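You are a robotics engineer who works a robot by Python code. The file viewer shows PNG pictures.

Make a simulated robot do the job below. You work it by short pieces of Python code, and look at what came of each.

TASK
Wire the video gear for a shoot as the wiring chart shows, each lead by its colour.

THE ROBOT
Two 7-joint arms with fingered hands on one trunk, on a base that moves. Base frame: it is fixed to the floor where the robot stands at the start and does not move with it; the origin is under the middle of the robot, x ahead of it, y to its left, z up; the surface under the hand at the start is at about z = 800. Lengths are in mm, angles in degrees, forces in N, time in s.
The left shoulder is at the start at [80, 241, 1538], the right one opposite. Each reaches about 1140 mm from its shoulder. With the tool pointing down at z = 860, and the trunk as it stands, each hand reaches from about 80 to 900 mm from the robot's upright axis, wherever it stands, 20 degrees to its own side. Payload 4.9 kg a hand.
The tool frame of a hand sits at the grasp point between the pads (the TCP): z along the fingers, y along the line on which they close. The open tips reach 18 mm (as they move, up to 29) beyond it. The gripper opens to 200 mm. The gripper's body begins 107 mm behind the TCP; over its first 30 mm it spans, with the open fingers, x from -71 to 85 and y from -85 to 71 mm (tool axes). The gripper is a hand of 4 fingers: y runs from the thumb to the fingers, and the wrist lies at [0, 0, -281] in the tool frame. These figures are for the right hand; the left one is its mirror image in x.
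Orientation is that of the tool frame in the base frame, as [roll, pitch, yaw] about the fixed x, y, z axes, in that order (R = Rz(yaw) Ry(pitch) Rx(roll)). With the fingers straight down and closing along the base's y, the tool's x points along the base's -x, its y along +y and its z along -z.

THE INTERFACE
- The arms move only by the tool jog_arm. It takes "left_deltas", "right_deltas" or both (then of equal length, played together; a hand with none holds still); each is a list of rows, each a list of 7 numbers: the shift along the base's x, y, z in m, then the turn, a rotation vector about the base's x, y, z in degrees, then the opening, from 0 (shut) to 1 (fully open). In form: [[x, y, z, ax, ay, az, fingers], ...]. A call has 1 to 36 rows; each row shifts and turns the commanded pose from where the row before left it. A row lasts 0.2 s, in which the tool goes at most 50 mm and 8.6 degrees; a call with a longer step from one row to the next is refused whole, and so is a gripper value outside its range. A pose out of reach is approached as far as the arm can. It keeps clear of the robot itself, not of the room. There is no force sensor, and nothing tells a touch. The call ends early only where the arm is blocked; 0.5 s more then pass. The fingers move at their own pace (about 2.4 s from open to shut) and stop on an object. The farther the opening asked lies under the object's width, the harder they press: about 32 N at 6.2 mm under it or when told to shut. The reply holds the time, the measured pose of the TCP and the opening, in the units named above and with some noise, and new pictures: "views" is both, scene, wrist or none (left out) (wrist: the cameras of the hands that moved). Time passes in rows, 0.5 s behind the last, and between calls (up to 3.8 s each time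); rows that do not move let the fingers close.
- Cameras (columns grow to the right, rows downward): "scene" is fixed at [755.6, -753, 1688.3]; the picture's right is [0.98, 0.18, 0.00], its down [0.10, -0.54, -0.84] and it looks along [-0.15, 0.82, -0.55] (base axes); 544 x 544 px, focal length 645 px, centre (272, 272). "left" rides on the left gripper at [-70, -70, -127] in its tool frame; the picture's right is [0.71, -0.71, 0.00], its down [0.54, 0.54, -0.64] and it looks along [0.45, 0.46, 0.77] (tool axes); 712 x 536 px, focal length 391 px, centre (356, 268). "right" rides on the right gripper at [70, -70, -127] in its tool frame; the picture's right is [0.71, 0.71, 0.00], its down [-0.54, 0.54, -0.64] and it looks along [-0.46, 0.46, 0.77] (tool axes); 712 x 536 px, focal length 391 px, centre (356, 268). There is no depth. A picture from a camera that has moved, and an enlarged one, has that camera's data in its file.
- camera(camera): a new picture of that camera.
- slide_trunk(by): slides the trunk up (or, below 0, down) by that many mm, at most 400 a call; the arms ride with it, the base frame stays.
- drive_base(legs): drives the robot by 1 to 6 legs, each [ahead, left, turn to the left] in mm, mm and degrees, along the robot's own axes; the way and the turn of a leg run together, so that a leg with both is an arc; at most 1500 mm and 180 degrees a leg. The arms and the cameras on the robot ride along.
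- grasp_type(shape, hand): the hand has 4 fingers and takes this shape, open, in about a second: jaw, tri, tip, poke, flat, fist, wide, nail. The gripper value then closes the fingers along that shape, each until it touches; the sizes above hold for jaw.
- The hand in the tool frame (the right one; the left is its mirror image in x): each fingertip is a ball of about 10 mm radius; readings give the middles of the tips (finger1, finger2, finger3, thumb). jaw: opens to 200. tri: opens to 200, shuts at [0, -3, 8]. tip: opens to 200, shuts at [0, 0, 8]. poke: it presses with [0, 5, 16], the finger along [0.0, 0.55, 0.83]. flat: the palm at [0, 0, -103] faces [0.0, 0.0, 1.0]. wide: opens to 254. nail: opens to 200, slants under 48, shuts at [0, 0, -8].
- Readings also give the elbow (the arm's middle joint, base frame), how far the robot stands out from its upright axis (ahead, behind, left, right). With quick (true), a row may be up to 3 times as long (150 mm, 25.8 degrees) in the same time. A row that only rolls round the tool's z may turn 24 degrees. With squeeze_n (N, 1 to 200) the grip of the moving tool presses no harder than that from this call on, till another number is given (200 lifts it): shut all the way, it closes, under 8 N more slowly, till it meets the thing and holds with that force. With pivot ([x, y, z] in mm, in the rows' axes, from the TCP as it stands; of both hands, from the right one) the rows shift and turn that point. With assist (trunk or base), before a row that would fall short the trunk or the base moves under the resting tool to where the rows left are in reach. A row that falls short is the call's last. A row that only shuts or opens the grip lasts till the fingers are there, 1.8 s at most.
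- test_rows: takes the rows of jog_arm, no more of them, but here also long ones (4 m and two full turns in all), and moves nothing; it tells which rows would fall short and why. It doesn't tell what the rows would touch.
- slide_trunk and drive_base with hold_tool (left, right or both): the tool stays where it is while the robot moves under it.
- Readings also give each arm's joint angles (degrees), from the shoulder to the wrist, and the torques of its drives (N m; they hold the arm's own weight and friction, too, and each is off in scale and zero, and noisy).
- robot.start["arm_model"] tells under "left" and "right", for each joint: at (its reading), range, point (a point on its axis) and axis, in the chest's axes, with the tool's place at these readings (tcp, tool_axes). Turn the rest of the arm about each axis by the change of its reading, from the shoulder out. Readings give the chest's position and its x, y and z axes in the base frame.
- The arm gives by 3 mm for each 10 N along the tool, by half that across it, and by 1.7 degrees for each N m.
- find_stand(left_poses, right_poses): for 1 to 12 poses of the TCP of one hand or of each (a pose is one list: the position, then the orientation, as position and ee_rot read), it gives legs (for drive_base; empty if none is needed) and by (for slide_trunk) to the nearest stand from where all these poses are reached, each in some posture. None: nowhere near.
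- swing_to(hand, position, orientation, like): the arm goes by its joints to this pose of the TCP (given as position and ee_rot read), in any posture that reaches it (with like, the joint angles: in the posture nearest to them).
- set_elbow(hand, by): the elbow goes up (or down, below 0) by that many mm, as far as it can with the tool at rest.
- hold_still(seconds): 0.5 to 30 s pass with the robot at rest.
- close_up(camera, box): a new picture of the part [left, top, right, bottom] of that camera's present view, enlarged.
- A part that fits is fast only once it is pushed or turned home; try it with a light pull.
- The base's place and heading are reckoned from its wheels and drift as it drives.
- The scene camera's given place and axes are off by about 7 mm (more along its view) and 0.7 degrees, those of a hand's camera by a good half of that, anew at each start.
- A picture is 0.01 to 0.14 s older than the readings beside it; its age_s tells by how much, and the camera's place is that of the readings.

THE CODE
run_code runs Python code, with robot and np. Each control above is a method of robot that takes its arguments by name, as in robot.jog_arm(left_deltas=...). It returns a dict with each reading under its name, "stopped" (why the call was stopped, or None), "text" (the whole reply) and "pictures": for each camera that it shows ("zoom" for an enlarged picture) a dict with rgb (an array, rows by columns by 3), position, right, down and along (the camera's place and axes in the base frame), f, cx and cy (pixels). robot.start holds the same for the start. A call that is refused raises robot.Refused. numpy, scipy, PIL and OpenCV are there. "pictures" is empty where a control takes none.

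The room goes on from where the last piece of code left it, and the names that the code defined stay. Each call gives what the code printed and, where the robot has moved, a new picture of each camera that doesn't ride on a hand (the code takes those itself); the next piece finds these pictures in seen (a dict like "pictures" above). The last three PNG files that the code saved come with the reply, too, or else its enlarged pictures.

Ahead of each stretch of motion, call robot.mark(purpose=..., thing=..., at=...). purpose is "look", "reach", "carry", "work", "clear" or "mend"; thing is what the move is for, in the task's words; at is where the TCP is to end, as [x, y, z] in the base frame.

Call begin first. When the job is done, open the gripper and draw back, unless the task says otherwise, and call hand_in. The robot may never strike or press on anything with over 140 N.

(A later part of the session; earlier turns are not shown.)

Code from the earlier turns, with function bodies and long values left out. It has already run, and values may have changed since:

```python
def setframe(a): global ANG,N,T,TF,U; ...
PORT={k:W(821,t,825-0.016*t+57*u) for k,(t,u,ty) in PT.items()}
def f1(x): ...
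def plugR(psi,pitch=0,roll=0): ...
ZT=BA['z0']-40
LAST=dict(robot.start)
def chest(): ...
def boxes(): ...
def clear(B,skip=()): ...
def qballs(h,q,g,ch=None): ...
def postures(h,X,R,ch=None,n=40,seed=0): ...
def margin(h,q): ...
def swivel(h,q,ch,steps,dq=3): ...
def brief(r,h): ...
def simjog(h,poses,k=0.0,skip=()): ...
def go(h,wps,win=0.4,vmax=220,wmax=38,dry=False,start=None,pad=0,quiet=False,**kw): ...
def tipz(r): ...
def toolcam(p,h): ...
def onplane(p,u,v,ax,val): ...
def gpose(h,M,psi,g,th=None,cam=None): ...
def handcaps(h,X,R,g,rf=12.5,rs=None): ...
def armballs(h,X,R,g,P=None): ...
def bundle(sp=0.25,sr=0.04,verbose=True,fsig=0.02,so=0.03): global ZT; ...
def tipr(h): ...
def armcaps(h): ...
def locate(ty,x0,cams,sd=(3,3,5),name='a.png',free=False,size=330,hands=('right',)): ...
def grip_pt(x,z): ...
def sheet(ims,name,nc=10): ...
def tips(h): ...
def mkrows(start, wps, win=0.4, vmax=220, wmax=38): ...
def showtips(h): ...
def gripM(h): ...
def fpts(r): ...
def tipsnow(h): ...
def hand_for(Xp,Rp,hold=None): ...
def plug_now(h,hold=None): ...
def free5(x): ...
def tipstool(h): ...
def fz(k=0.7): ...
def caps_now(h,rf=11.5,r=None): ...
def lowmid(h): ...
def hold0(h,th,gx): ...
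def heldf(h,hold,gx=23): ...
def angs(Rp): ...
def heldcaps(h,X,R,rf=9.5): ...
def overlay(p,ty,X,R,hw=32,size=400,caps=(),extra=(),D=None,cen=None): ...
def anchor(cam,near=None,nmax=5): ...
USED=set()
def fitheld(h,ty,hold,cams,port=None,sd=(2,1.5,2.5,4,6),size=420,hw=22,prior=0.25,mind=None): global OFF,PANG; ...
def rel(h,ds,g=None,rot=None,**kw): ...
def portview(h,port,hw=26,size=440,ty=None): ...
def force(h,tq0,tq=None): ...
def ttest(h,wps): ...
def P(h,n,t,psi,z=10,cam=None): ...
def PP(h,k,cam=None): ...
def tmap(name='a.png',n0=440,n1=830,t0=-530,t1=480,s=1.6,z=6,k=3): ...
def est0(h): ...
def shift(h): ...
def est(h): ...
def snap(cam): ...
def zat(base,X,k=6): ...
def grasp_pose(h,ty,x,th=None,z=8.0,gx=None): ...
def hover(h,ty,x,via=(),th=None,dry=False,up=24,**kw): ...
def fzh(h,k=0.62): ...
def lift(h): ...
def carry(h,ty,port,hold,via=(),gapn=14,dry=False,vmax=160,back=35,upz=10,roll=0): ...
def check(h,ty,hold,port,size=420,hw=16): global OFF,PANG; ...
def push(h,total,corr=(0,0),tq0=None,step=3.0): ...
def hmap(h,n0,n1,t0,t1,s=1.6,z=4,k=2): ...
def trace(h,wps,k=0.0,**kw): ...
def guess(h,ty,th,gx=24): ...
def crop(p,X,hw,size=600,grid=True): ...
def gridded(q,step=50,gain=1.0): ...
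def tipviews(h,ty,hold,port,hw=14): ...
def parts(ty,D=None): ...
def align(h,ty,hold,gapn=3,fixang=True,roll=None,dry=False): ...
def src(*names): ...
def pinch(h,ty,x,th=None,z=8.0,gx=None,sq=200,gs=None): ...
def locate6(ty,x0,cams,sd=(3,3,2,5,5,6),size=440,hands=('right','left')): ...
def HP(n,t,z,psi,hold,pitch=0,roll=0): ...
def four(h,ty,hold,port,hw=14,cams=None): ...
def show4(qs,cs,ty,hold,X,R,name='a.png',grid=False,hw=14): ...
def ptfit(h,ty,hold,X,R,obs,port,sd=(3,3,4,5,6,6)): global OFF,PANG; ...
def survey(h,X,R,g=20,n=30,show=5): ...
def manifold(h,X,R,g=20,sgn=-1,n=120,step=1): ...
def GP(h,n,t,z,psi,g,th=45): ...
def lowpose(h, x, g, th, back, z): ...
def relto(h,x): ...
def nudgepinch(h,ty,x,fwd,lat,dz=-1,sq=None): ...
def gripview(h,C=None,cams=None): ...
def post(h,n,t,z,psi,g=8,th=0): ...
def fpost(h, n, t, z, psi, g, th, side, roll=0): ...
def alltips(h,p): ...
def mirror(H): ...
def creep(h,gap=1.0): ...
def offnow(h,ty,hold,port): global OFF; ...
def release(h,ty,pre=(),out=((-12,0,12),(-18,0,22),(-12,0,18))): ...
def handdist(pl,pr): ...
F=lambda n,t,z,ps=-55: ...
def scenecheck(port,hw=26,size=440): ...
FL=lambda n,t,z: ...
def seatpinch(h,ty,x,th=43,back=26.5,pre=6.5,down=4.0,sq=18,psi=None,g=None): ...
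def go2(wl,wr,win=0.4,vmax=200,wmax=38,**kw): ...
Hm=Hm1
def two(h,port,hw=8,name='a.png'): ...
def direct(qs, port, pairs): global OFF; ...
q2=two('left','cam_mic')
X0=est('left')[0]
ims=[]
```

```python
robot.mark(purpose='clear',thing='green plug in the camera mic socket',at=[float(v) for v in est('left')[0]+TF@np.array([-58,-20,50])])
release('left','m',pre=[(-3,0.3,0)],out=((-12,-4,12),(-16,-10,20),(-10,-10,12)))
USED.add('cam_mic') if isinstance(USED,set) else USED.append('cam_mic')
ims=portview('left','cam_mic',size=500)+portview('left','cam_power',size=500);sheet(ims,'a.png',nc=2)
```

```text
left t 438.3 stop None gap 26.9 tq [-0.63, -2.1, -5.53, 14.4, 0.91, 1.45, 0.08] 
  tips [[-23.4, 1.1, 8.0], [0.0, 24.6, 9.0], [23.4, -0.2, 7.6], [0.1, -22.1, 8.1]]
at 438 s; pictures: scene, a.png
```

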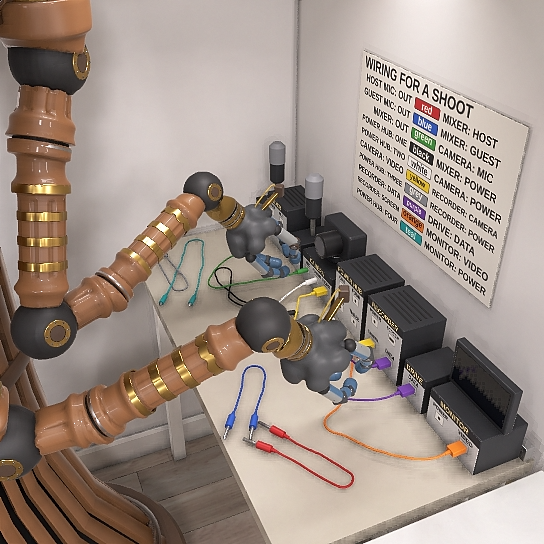

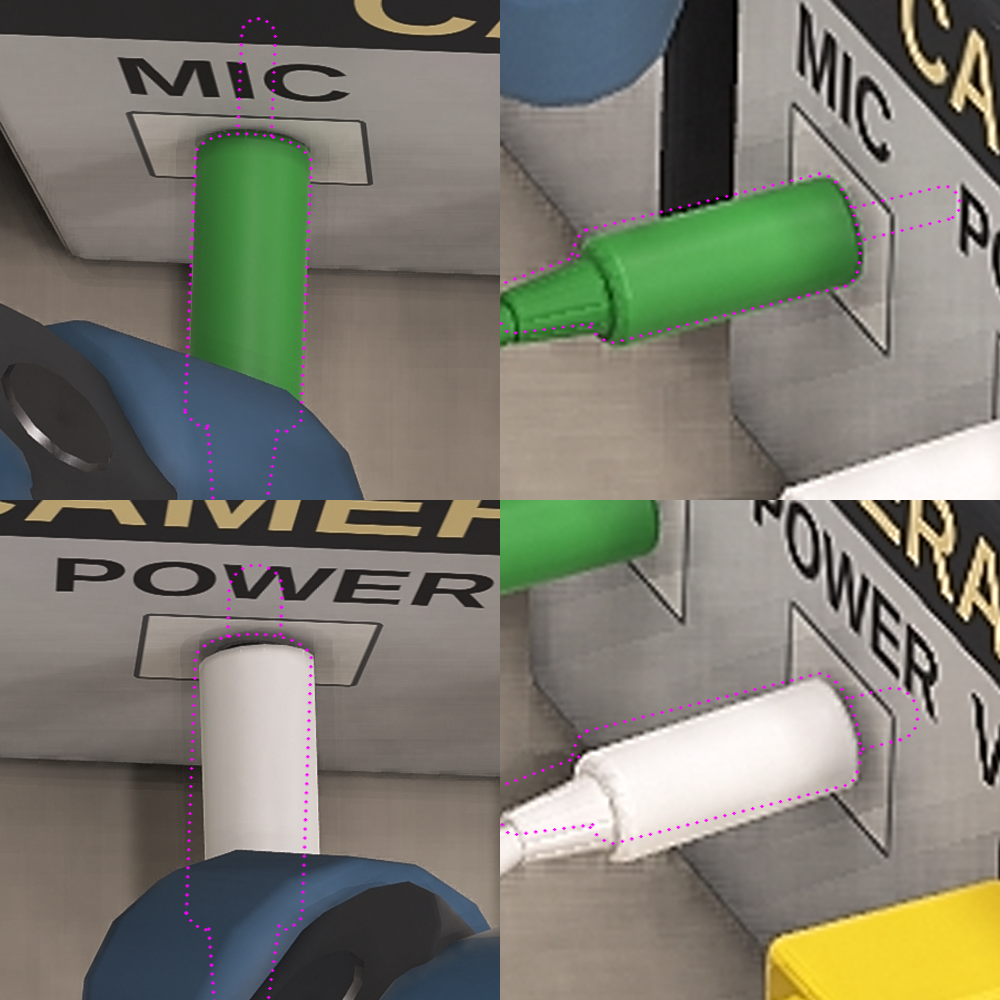

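```python
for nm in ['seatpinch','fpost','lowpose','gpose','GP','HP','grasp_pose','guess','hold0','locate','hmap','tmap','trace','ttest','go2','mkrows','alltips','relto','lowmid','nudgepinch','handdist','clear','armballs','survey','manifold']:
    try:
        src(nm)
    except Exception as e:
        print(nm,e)
tmap('a.png',440,830,-520,480,1.5)
```

```text
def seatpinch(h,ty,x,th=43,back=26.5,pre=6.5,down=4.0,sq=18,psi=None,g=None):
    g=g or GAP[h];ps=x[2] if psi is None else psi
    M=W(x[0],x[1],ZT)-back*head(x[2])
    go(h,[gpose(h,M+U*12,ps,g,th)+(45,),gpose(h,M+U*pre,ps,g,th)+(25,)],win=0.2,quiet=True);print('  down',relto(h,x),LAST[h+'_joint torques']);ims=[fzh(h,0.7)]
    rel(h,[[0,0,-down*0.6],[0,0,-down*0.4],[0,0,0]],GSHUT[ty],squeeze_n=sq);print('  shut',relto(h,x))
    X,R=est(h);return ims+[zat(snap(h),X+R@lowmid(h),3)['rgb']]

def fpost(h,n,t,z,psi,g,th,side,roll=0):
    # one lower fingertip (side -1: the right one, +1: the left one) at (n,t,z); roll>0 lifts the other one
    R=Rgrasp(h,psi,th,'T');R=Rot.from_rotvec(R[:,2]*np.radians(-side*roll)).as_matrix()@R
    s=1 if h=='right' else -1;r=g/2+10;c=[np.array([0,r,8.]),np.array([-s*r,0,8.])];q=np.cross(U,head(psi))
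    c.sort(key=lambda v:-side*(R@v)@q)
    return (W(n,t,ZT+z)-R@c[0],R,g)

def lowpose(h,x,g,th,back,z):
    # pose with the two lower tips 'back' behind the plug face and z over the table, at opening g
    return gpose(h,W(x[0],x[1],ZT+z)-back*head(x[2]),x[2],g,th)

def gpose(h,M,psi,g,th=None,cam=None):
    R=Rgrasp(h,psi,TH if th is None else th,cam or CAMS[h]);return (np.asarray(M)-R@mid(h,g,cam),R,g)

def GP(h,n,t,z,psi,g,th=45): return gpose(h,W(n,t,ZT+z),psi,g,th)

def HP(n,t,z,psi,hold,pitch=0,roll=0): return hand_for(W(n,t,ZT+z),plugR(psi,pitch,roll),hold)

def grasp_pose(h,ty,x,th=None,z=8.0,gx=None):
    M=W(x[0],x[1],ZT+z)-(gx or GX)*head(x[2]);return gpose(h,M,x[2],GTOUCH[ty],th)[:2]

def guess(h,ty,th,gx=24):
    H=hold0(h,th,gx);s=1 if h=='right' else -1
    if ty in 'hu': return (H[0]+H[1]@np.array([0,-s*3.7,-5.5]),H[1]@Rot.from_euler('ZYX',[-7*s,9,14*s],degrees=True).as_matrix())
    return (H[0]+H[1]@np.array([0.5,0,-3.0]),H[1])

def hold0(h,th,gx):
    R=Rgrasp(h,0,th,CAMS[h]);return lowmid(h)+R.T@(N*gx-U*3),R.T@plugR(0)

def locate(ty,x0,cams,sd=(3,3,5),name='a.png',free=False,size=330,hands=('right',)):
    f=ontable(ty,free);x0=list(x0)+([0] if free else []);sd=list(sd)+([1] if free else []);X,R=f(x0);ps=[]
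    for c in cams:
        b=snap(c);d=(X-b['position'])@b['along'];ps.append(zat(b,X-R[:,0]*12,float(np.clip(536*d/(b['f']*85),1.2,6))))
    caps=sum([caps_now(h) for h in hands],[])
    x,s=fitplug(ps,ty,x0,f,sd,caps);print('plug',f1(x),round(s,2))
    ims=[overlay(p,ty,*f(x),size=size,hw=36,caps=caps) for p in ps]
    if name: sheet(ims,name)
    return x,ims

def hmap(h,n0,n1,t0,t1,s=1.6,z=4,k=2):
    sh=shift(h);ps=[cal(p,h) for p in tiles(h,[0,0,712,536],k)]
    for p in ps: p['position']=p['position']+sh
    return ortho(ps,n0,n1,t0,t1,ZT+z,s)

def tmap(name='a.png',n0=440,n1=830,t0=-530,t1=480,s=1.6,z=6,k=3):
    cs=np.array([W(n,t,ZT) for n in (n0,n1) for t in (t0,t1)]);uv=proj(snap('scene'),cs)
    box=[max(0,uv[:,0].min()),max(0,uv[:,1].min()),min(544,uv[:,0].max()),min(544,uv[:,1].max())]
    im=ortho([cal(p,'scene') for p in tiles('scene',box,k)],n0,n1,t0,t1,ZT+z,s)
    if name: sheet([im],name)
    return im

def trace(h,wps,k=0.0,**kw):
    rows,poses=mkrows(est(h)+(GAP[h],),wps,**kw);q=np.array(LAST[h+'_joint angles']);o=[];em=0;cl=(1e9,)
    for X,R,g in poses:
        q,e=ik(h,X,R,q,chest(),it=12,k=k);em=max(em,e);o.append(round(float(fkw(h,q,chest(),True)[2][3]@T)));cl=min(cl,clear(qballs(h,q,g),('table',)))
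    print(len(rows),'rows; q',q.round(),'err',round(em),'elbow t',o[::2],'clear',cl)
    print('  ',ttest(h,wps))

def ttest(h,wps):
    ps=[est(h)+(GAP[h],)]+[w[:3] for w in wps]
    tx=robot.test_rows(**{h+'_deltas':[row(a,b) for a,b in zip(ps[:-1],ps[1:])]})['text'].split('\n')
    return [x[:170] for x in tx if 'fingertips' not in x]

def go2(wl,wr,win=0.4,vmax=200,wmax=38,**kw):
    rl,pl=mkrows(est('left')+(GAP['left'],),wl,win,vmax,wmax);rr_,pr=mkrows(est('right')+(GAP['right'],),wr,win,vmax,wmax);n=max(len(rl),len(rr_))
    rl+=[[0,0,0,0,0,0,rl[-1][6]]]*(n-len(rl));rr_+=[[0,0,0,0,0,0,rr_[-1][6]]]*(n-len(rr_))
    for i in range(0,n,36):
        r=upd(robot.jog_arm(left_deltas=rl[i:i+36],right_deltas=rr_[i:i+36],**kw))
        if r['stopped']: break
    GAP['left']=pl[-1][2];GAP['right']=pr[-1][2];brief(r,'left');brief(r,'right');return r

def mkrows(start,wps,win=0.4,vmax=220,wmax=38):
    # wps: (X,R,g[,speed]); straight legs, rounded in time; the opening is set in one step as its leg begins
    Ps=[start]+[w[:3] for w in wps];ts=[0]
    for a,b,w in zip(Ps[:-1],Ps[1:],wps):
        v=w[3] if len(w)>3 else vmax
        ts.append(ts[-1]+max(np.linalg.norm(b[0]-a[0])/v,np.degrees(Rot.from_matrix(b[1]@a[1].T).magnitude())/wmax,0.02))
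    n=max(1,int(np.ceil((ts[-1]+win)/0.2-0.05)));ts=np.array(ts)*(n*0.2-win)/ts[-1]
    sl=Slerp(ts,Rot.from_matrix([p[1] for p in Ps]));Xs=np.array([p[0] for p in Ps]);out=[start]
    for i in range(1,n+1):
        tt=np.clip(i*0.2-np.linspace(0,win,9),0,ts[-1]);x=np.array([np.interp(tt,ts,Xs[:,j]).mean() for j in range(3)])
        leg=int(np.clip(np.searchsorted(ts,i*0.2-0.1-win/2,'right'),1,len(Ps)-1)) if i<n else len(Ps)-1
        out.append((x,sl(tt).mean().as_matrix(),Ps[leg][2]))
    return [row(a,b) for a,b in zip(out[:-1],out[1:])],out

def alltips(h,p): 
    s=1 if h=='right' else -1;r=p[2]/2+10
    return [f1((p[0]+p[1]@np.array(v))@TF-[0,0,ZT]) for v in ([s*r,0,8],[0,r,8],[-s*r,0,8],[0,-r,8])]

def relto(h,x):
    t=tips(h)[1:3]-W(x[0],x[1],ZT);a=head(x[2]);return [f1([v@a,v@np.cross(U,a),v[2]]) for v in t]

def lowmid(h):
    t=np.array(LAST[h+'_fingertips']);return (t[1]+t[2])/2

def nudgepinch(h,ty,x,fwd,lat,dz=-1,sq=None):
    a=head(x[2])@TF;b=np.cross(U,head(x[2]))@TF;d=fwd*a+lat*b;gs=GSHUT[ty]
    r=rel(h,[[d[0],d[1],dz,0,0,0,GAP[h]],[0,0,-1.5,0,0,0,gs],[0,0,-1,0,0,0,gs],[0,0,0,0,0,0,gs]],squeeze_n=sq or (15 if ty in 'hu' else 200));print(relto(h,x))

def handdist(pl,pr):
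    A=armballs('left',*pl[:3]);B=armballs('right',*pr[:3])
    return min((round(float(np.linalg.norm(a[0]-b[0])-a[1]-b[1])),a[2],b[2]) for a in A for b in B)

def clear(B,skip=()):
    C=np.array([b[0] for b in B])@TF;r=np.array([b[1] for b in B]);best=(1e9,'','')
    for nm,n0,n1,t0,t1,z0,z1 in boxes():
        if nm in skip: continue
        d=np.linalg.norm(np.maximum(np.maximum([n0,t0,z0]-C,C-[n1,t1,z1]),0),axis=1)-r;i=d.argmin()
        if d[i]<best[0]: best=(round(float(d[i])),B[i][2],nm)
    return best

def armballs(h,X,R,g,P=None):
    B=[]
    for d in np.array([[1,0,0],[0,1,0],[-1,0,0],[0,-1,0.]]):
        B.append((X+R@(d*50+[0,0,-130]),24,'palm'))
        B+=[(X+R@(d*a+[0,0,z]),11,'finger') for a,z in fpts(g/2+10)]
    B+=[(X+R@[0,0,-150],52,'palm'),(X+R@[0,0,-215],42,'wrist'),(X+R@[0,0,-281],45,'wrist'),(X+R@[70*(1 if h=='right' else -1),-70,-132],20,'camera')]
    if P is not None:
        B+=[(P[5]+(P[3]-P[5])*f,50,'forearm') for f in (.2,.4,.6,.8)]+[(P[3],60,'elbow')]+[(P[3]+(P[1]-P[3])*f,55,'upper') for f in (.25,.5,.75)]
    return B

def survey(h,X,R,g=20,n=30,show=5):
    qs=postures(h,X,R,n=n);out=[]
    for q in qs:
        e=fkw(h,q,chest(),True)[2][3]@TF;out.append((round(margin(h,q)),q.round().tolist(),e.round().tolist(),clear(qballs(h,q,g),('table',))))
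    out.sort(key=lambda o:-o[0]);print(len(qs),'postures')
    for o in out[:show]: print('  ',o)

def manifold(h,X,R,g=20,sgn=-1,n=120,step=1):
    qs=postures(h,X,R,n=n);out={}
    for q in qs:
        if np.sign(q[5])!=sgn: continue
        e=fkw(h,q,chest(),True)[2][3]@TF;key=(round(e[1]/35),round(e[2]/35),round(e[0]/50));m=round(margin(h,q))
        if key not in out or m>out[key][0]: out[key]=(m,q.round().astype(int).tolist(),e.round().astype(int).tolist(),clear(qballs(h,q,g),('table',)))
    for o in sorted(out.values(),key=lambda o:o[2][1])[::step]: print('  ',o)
at 438 s; pictures: a.png
```

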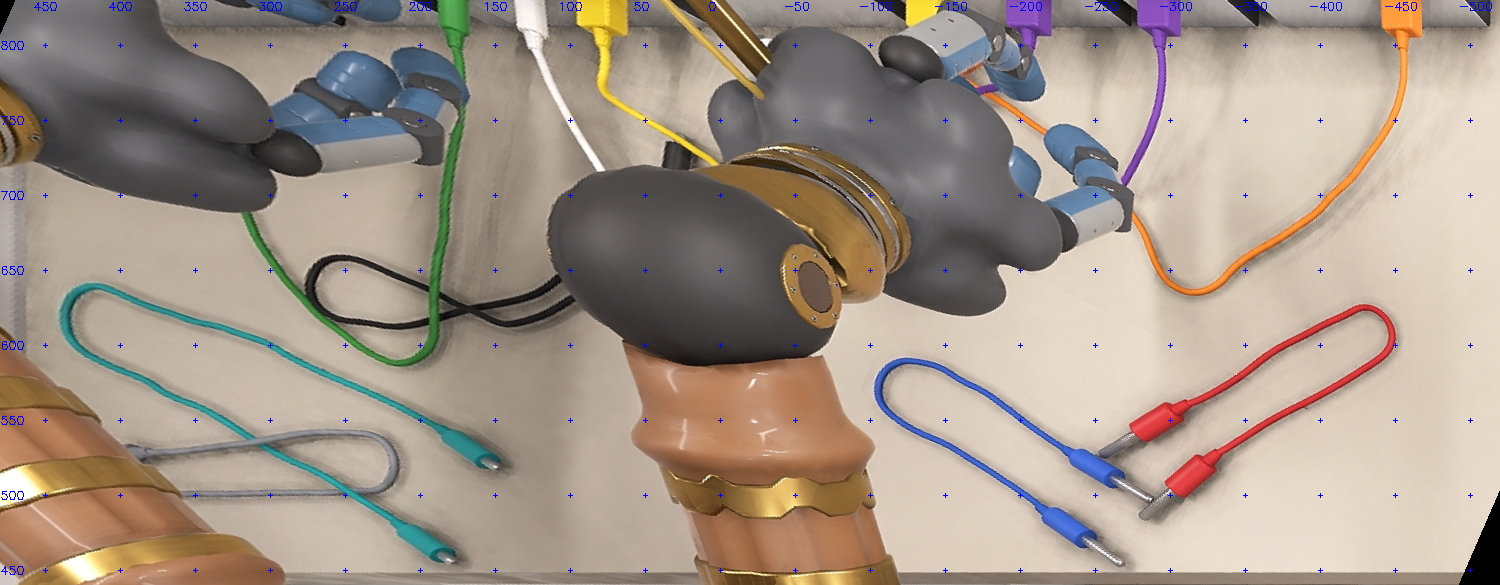

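```python
Xw,Rw=hand_for(PORT['cam_power'],plugR(0),Hm)
print(alltips('left',(Xw,Rw,6)),alltips('left',(Xw-N*11,Rw,30)))
robot.mark(purpose='reach',thing='white plug in the camera power socket',at=[float(v) for v in Xw])
wps=[(Xw+TF@np.array([-24,0,26]),Rw,30,90),(Xw+TF@np.array([-15,-1,6]),Rw,30,50),(Xw+TF@np.array([-12,-1,0.5]),Rw,30,30)]
go('left',wps,win=0.3)
ims=[]
for c in ('left','scene'):
    b=snap(c);C=PORT['cam_power']-N*22;p=zat(b,C,3 if c=='left' else 6)
    ims.append(overlay(p,'b',PORT['cam_power'],plugR(0),hw=34,size=600,cen=C))
sheet(ims,'a.png');showtips('left')
```

```text
[[805.4, 93.1, 52.6], [791.6, 92.6, 40.5], [792.2, 74.2, 40.6], [806.0, 74.8, 52.7]] [[800.5, 101.9, 58.1], [773.9, 100.8, 34.8], [775.1, 65.5, 35.1], [801.6, 66.5, 58.4]]
left t 440.3 stop None gap 30.3 q [ 86. -28. -37. 128.  -2. -66. 113.] elb [210. -69. 998.] tq [-1.59, -2.17, -5.9, 14.73, 0.77, 1.64, 0.13]
  err [-1.0, -0.1, -1.0] [ 0.1 -0.  -0. ]
  tips [[-25.3, 0.1, 7.9], [0.8, 24.8, 9.3], [23.4, -0.2, 7.6], [0.1, -24.8, 7.4]] 
  in table frame [[798.5, 101.0, 57.9], [772.5, 99.0, 33.1], [773.7, 65.4, 35.7], [799.1, 65.4, 58.2]]
at 440 s; pictures: scene, a.png
```

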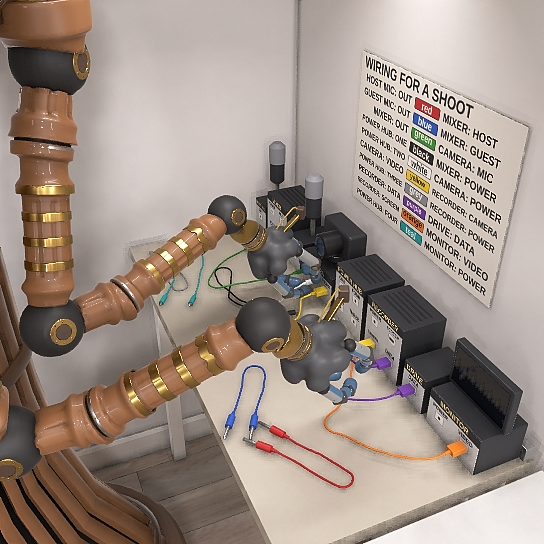

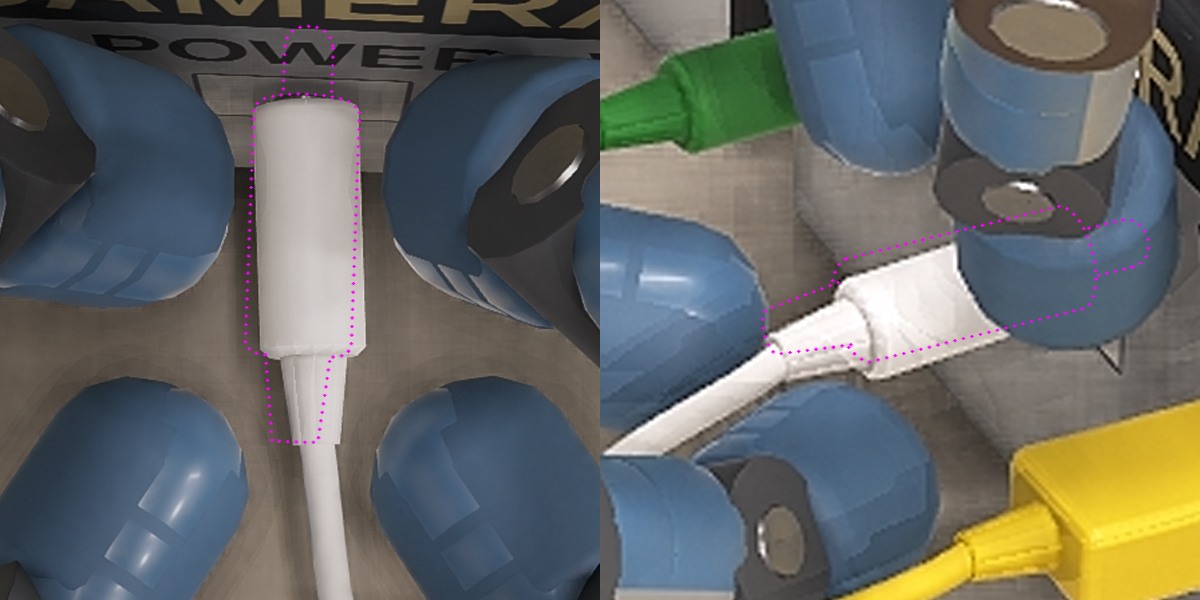

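```python
robot.mark(purpose='work',thing='press the white plug home in the camera power socket',at=[float(v) for v in Xw+N*2])
TQ0=LAST['left_joint torques']
rel('left',[[3.5,0.3,0.3,0,0,0,30],[3,0.3,0.3,0,0,0,6],[2,0,0,0,0,0,6],[0,0,0,0,0,0,6]],squeeze_n=18)
showtips('left');print(force('left',TQ0))
push('left',6,corr=(0.6,0.3))
showtips('left')
ims=[]
for c in ('left','scene'):
    b=snap(c);C=PORT['cam_power']-N*22;p=zat(b,C,4 if c=='left' else 6)
    ims.append(overlay(p,'b',PORT['cam_power'],plugR(0),hw=26,size=600,cen=C))
sheet(ims,'a.png')
```

```text
left t 441.4 stop None gap 18.1 tq [-1.61, -0.14, -7.81, 15.31, 1.4, 2.52, 0.15] 
  tips [[-10.4, -0.1, 2.7], [-2.3, 15.4, 6.1], [16.2, -1.8, 6.1], [0.0, -10.4, 2.9]]
  tips [[-10.4, -0.1, 2.7], [-2.3, 15.4, 6.1], [16.2, -1.8, 6.1], [0.0, -10.4, 2.9]] 
  in table frame [[795.1, 90.6, 55.2], [784.7, 95.4, 41.6], [784.8, 70.2, 41.2], [795.7, 76.0, 55.1]]
[4.4, -1.0, 0.7]
left t 442.4 stop None gap 18.2 tq [-1.77, 4.35, -10.3, 15.2, 2.23, 4.51, 0.17] 
  tips [[-9.2, 0.7, 3.2], [-2.3, 15.4, 6.1], [15.6, -1.2, 5.5], [-0.4, -9.3, 2.8]]
  force [16.0, -1.5, -1.3]
  tips [[-9.2, 0.7, 3.2], [-2.3, 15.4, 6.1], [15.6, -1.2, 5.5], [-0.4, -9.3, 2.8]] 
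  in table frame [[796.3, 91.2, 55.3], [786.5, 96.2, 43.1], [786.3, 71.8, 43.1], [797.1, 77.9, 56.3]]
at 442 s; pictures: scene, a.png
```

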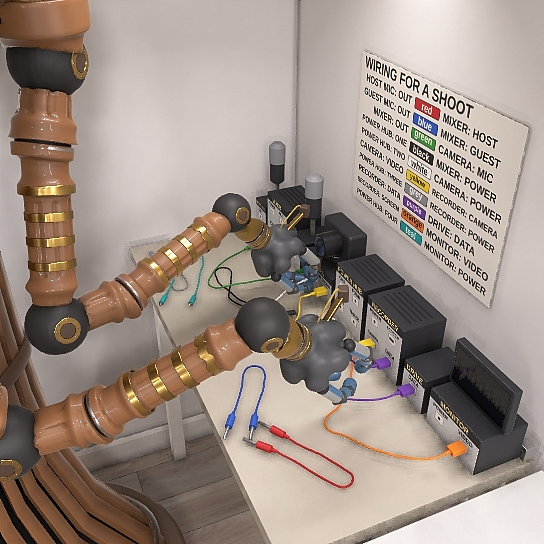

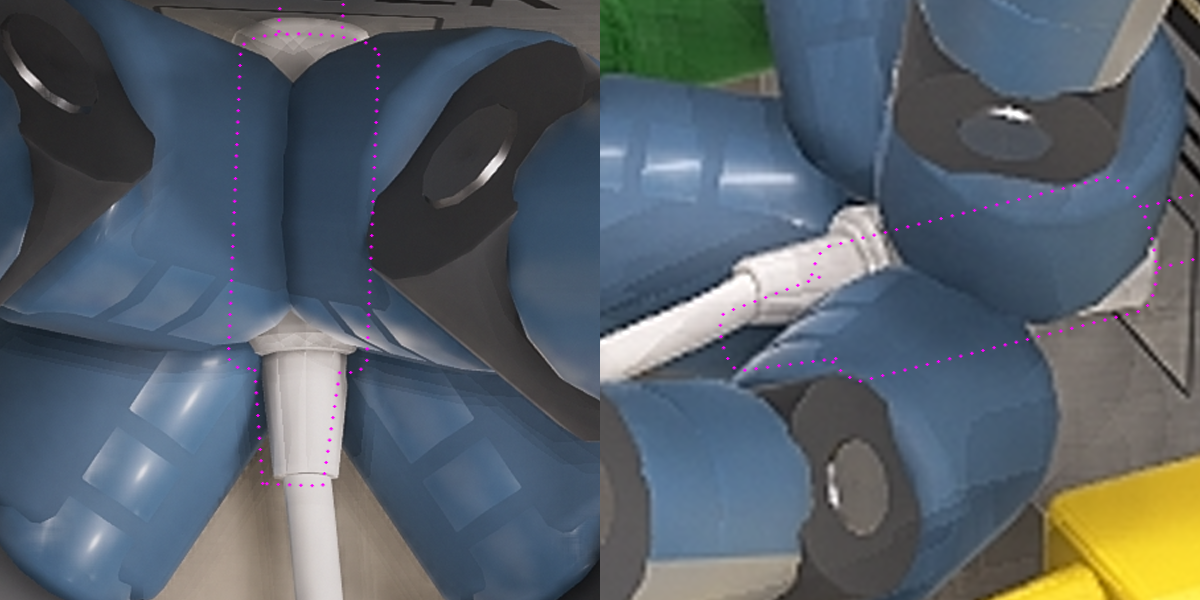

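```python
rel('left',[[0,0,-2.2],[0,0,-2.2],[0,0,0]]);print(force('left',TQ0));showtips('left')
ims=[]
for c in ('left','scene'):
    b=snap(c);C=PORT['cam_power']-N*22;p=zat(b,C,4 if c=='left' else 6)
    ims.append(overlay(p,'b',PORT['cam_power'],plugR(0),hw=26,size=600,cen=C))
sheet(ims,'a.png')
```

```text
left t 443.1 stop None gap 18.5 tq [-2.07, 1.72, -9.08, 12.04, 2.04, 3.63, 0.13] 
  tips [[-9.2, 0.7, 3.2], [-1.5, 15.0, 6.4], [15.6, -1.2, 5.5], [-0.1, -7.4, 2.0]]
[16.6, -1.6, -7.1]
  tips [[-9.2, 0.7, 3.2], [-1.5, 15.0, 6.4], [15.6, -1.2, 5.5], [-0.1, -7.4, 2.0]] 
  in table frame [[796.0, 90.8, 54.2], [786.2, 95.0, 41.5], [786.0, 71.5, 41.9], [795.1, 78.6, 54.7]]
at 443 s; pictures: scene, a.png
```

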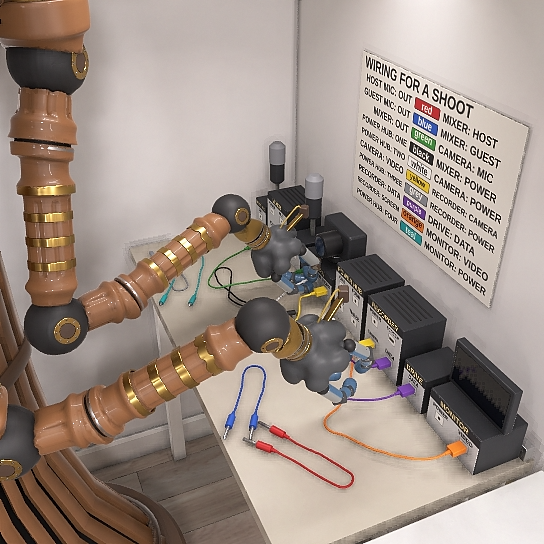

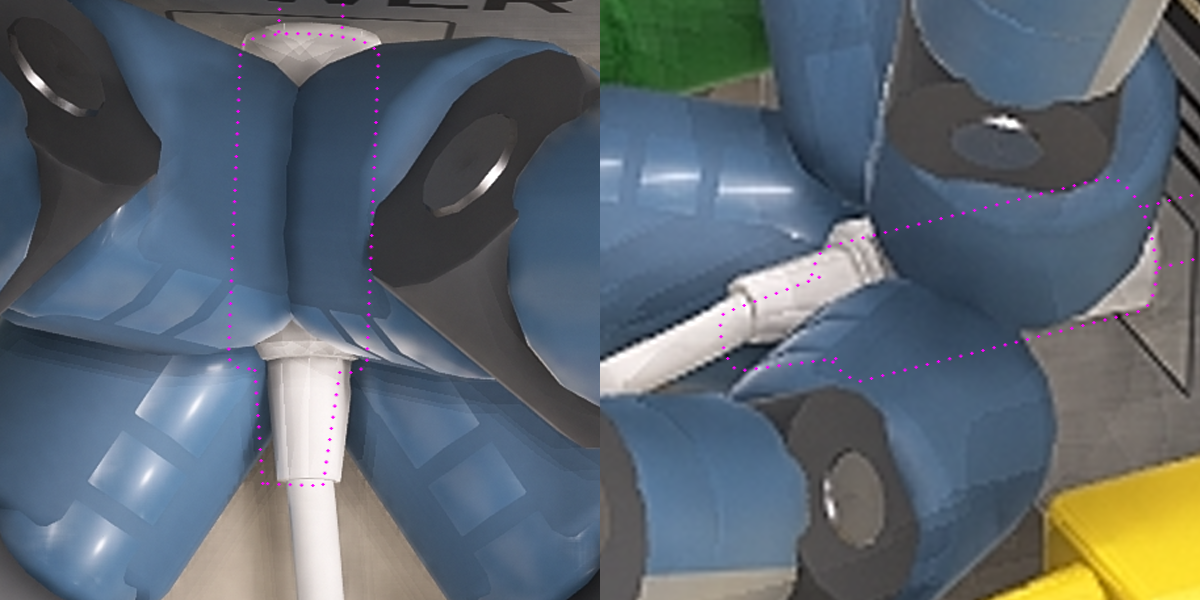

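```python
robot.mark(purpose='clear',thing='white plug in the camera power socket',at=[float(v) for v in est('left')[0]+TF@np.array([-58,0,50])])
release('left','b',pre=[(-3,0,1.5)],out=((-10,0,14),(-16,0,22),(-14,0,14)))
ims=portview('left','cam_power',size=500);sheet(ims,'a.png',nc=2)
sheet([hmap('left',540,830,-150,300,2.6)],'b.png')
```

```text
left t 446.1 stop None gap 26.4 tq [-0.48, -2.81, -5.77, 14.38, 0.88, 1.47, 0.1] 
  tips [[-23.1, 0.2, 7.8], [0.3, 23.2, 8.2], [23.2, 0.4, 8.8], [-0.3, -22.6, 7.9]]
at 446 s; pictures: scene, a.png, b.png
```

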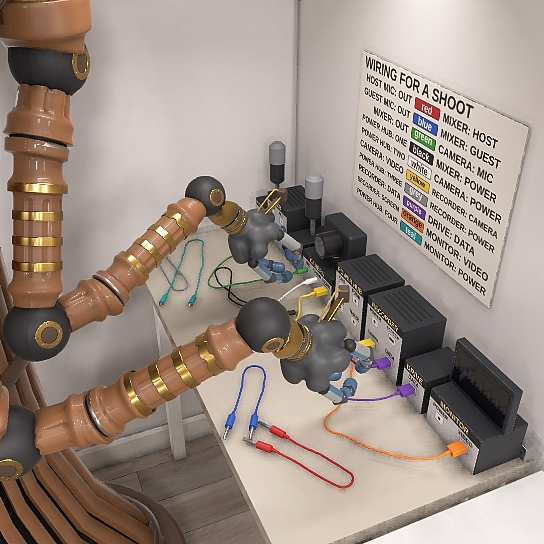

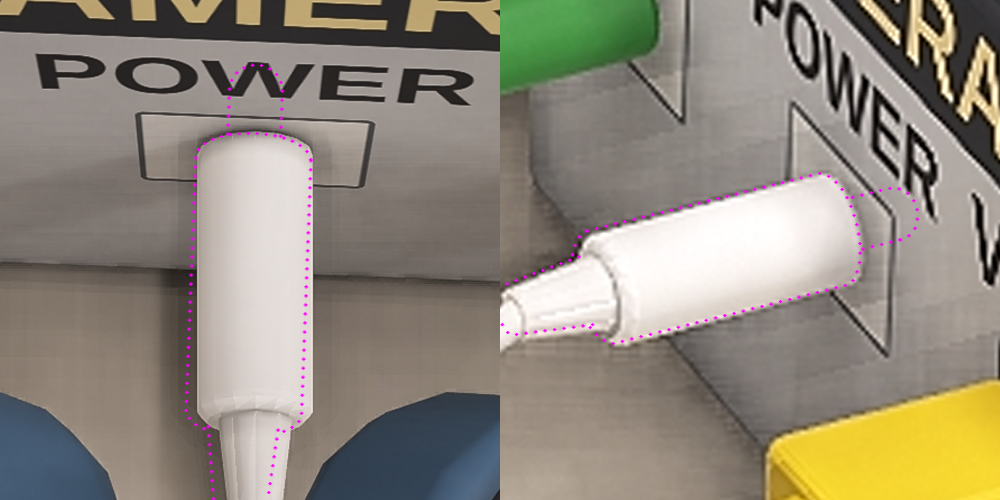

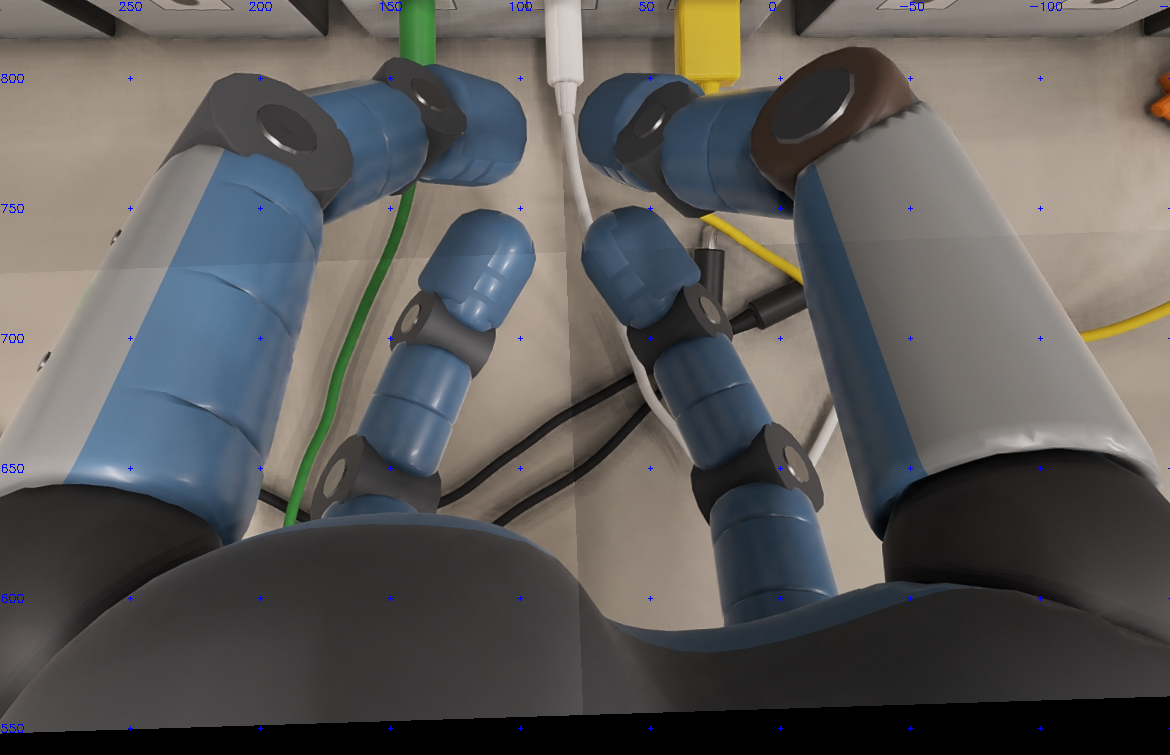

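```python
sheet([hmap('right',560,830,-330,130,2.6)],'b.png')
sheet([snap('right')['rgb'],snap('left')['rgb']],'a.png',nc=2)
```

```text
at 446 s; pictures: b.png, a.png
```

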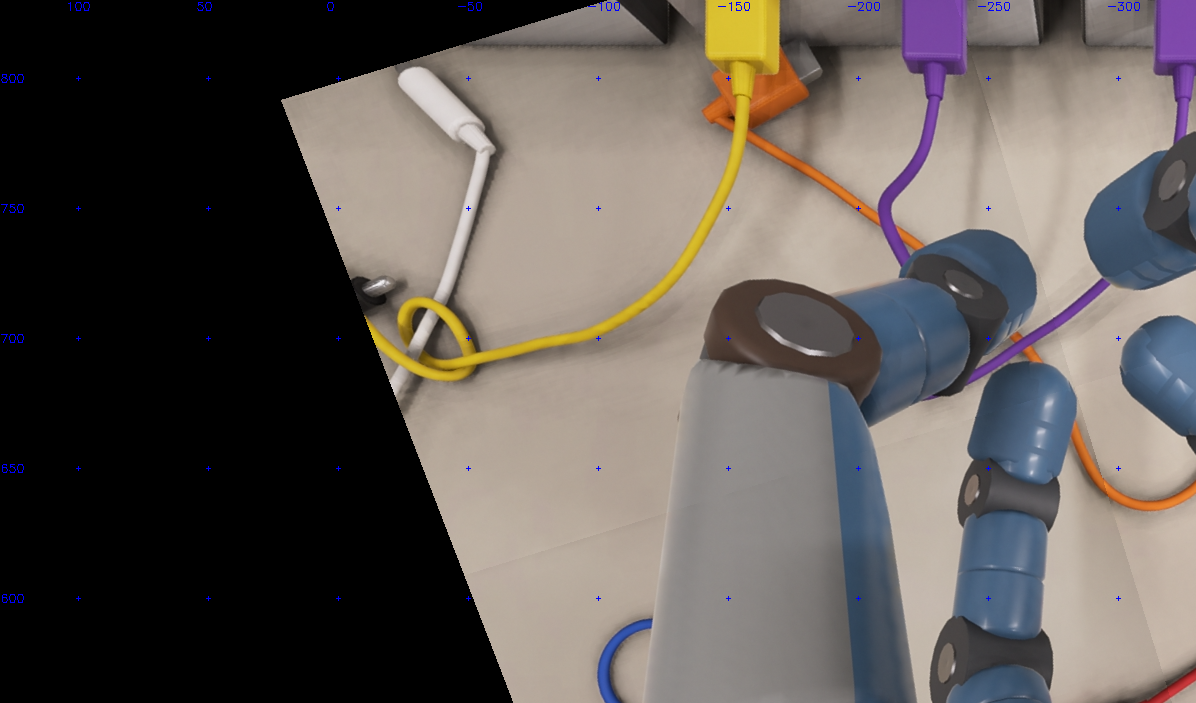

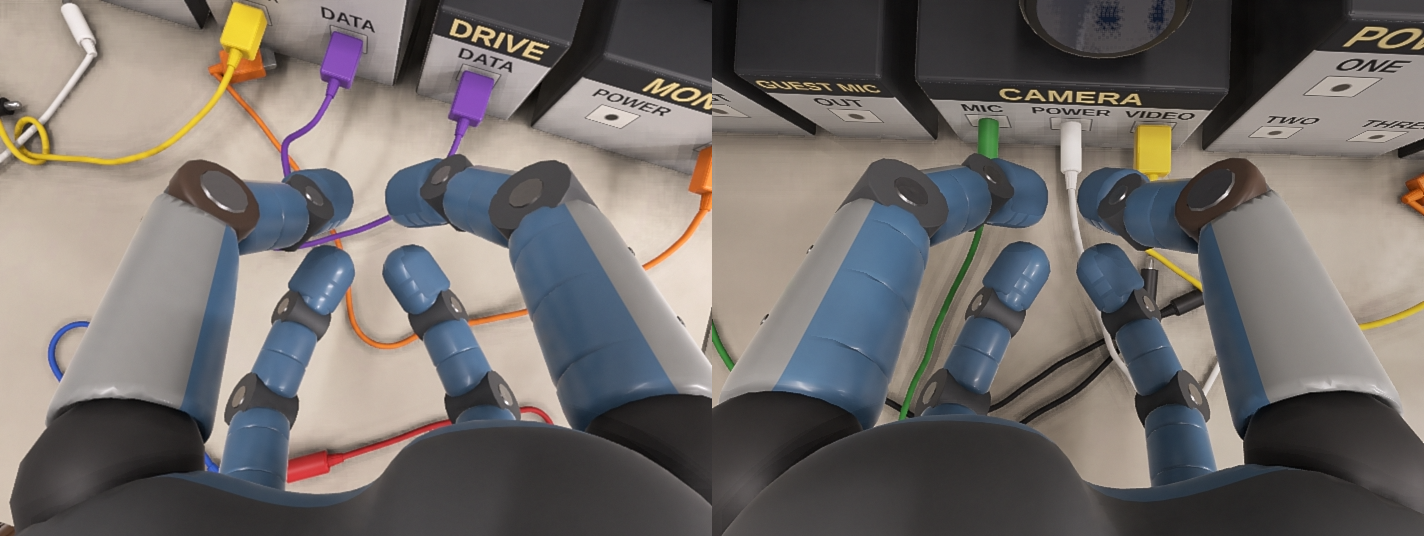

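```python
p1=fpost('left',654,3,48,-55,24,39,1,15);p2=fpost('left',652,3,10,-55,24,39,1,15);p3=fpost('left',632,40,10,-55,24,39,1,15)
pm=fpost('left',680,50,80,-25,24,41,1,7)
for p in (p1,p2,p3): print(alltips('left',p),handdist(p,est('right')+(28,)),clear(armballs('left',*p)))
trace('left',[pm,p1,p2,p3])
```

```text
[[674.0, -11.5, 66.9], [654.0, 3.0, 48.0], [633.0, -19.4, 53.1], [653.0, -33.9, 72.0]] (199, 'finger', 'finger') (37, 'finger', 'table')
[[672.0, -11.5, 28.9], [652.0, 3.0, 10.0], [631.0, -19.4, 15.1], [651.0, -33.9, 34.0]] (208, 'finger', 'finger') (-1, 'finger', 'table')
[[652.0, 25.5, 28.9], [632.0, 40.0, 10.0], [611.0, 17.6, 15.1], [631.0, 3.1, 34.0]] (247, 'finger', 'finger') (-1, 'finger', 'table')
10 rows; q [ 74. -28. -13. 131.  33. -97.  72.] err 0 elbow t [-86, -82, -68, -41, -30, -31] clear (54, 'finger', 'row')
   ['every row is in reach']
at 446 s; pictures: scene
```

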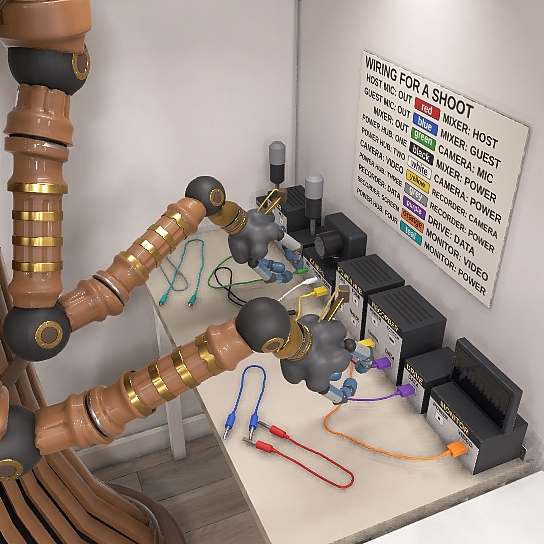

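```python
p1=fpost('left',654,3,42,-55,26,39,1,22);pm=fpost('left',680,50,78,-25,26,41,1,10)
robot.mark(purpose='reach',thing='loop of the white lead',at=[float(v) for v in fpost('left',652,3,10,-55,26,39,1,22)[0]])
go('left',[pm,p1],vmax=160,wmax=40)
sheet([hmap('left',570,830,-130,130,4)],'b.png')
```

```text
left t 448.4 stop None gap 26.4 q [ 74. -28. -20. 134.  29. -98.  86.] elb [177. -36. 995.] tq [-0.91, -0.33, -5.01, 14.1, 1.52, 0.57, 0.19]
  err [-1.0, -0.6, 0.5] [-0.1  0.1  0.2]
at 448 s; pictures: scene, b.png
```

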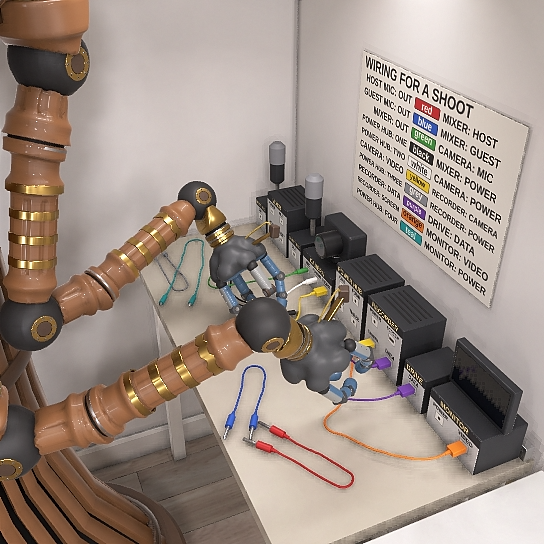

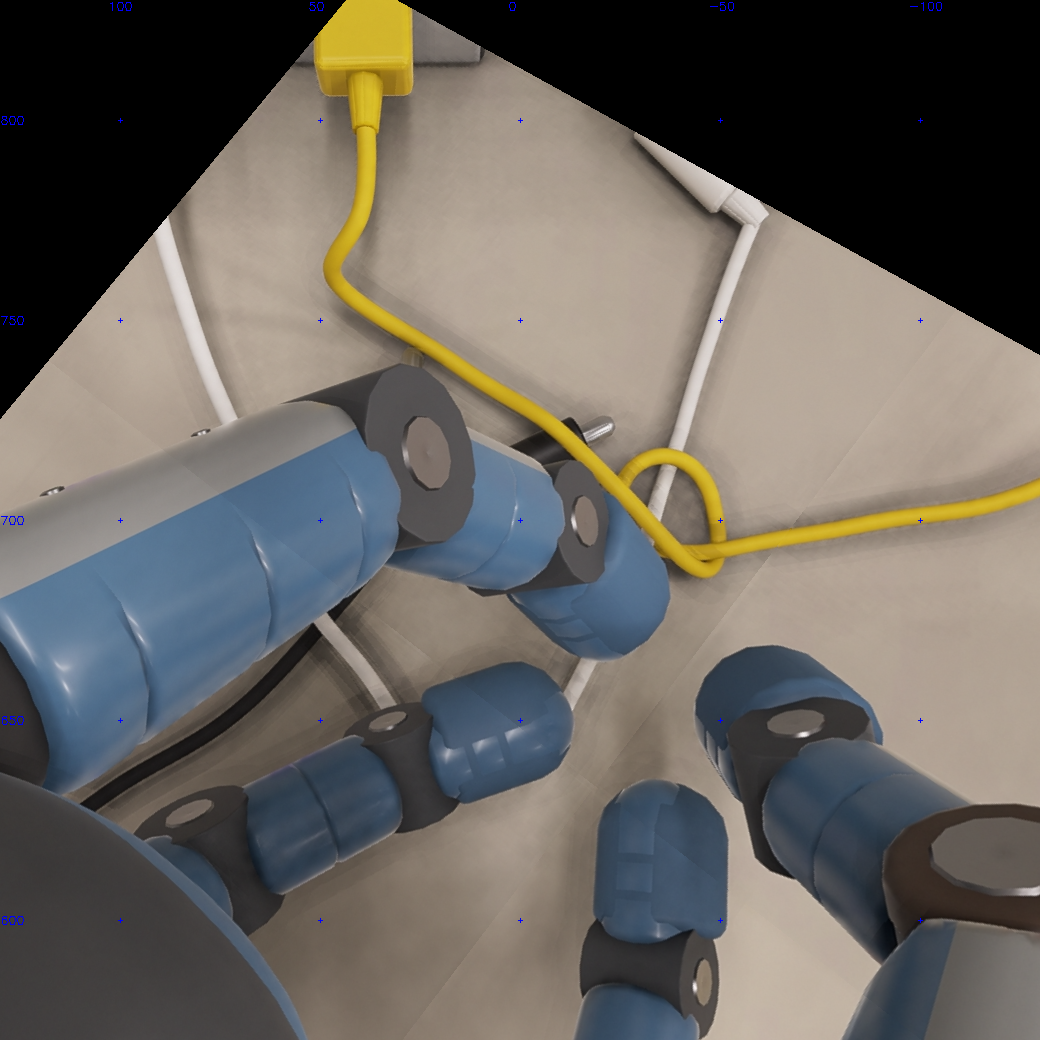

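```python
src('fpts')
def links(h,p,idx=(1,2)):
    s=1 if h=='right' else -1;ds=[[s,0,0],[0,1,0],[-s,0,0],[0,-1,0]]
    return [[np.round((p[0]+p[1]@(np.array(ds[i],float)*a+[0,0,z]))@TF-[0,0,ZT]).astype(int).tolist() for a,z in fpts(p[2]/2+10)] for i in idx]
for th,ro in ((39,22),(39,15),(48,22),(55,25)):
    p=fpost('left',655,6,10,-55,26,th,1,ro);print(th,ro,alltips('left',p));print(links('left',p))
```

```text
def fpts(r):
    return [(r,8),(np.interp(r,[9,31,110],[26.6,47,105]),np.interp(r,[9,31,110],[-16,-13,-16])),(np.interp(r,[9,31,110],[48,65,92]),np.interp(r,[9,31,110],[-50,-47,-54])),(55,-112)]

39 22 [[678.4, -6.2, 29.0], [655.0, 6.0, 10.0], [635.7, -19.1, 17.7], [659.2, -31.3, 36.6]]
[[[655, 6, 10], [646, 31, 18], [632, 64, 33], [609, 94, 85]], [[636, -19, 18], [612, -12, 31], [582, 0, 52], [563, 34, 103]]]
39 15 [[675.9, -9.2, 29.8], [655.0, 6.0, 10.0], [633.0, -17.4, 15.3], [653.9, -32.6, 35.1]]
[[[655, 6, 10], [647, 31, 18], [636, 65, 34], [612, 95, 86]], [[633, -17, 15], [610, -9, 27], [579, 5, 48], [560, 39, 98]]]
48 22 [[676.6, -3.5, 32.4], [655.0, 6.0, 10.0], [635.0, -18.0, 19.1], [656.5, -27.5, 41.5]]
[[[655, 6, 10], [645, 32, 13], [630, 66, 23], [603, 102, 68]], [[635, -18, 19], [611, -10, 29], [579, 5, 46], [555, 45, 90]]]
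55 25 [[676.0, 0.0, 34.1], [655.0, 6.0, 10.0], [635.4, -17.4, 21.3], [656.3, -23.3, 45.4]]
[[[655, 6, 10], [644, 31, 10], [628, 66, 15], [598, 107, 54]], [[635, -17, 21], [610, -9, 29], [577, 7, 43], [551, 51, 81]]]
at 448 s; pictures: none, as the robot has not moved
```

```python
f=lambda n,t,z:fpost('left',n,t,z,-55,26,34,1,22)
wps=[f(655,6,22)+(70,),f(655,6,10.3)+(40,),f(646,16,10)+(45,),f(634,40,10)+(45,)]
trace('left',wps)
robot.mark(purpose='work',thing='draw the white lead a little away from the hub',at=[float(v) for v in wps[-1][0]])
TQ0=LAST['left_joint torques']
go('left',wps,win=0.25)
print(force('left',TQ0))
sheet([hmap('right',640,830,-200,40,3),hmap('left',570,830,-130,130,3)],'b.png',nc=2)
```

```text
10 rows; q [ 74. -27. -17. 131.  26. -98.  82.] err 0 elbow t [-32, -28, -26, -28, -29, -29] clear (112, 'finger', 'row')
   ['every row is in reach']
left t 450.7 stop None gap 26.5 q [ 73. -28. -16. 132.  27. -98.  81.] elb [173. -26. 991.] tq [-0.93, -1.39, -4.04, 13.68, 1.18, 0.25, 0.14]
  err [0.8, -0.9, 0.3] [ 0.1 -0.4 -0.4]
[-1.5, 0.8, -0.7]
at 451 s; pictures: scene, b.png
```

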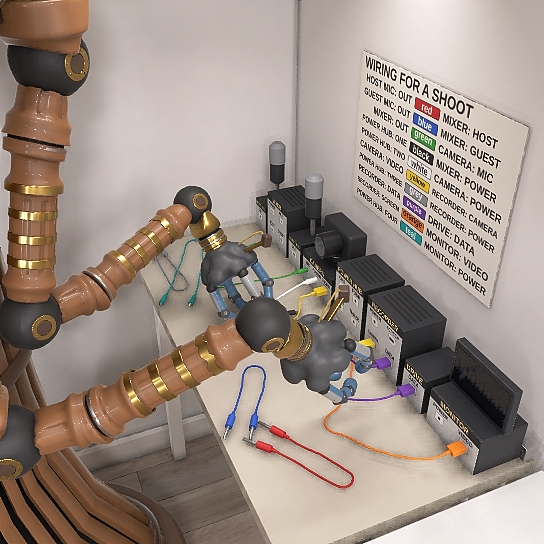

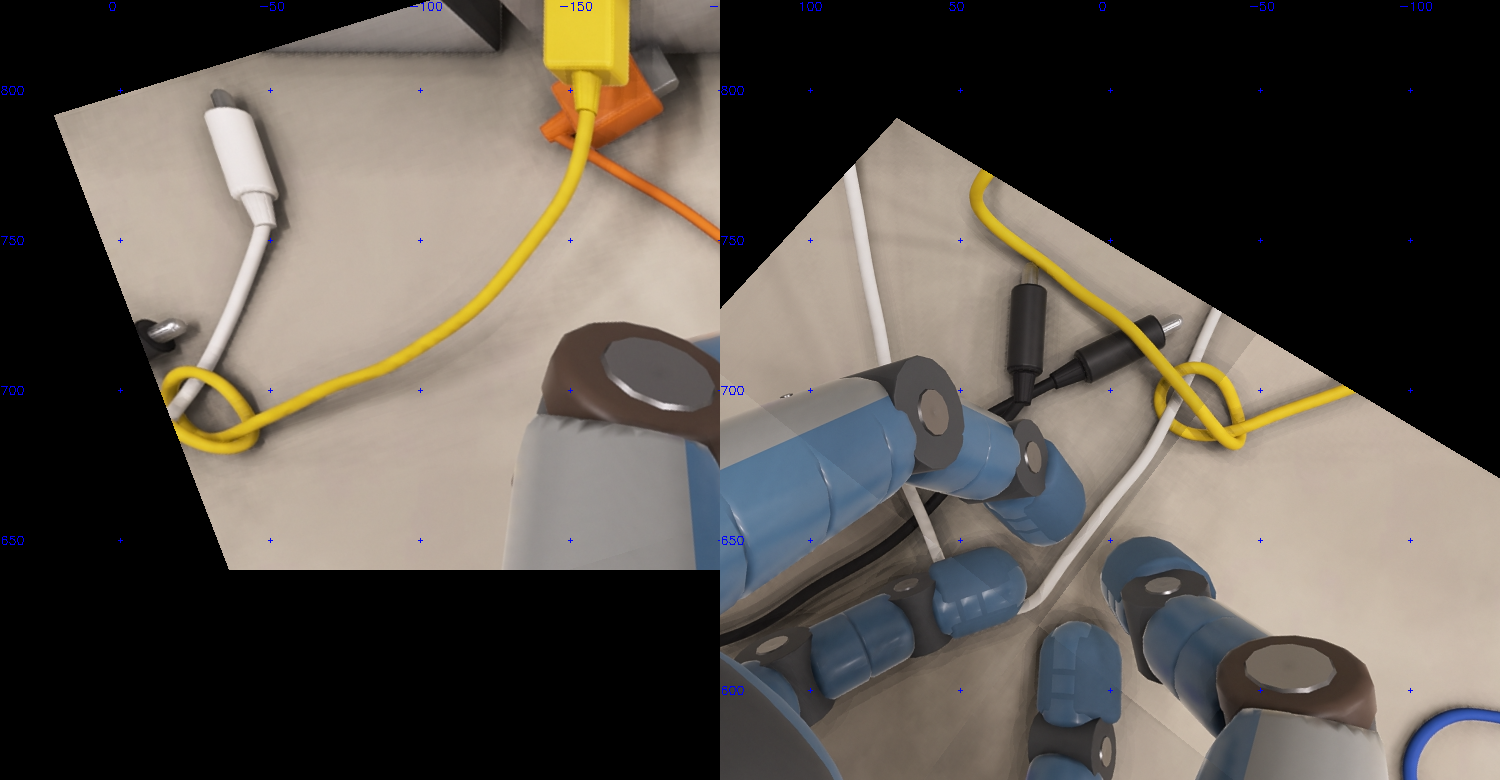

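```python
xW,_=locate('b',(792,-35,18),['right'],hands=('right',))
pl1=f(634,38,55);pl2=GP('left',610,190,105,-62,29,42)
hov=lowpose('right',xW,29,43,34,52)
prm=GP('right',705,-130,85,xW[2],29,43)
trace('left',[pl1,pl2]);trace('right',[prm,hov,lowpose('right',xW,29,43,26.5,7)])
print(handdist(pl2,hov),handdist(pl1,prm),clear(armballs('right',*lowpose('right',xW,29,43,26.5,10)),('table',)))
print(links('right',lowpose('right',xW,29,43,26.5,10)))
```

```text
plug [790.1, -38.0, 18.8] 0.71
7 rows; q [  27.  -15.   48.  129.   60. -114.   61.] err 0 elbow t [-26, -19, 14, 116] clear (96, 'wrist', 'lwall')
   ['every row is in reach']
10 rows; q [-82.  22.  39.  81.  -6. -56. 123.] err 0 elbow t [-284, -274, -250, -215, -184, -181] clear (11, 'finger', 'row')
   ['every row is in reach']
(178, 'finger', 'palm') (81, 'finger', 'finger') (11, 'finger', 'row')
[[[771, -63, 10], [752, -82, 18], [725, -105, 34], [685, -115, 83]], [[759, -30, 10], [734, -27, 18], [698, -25, 34], [660, -41, 83]]]
at 451 s; pictures: scene, a.png
```

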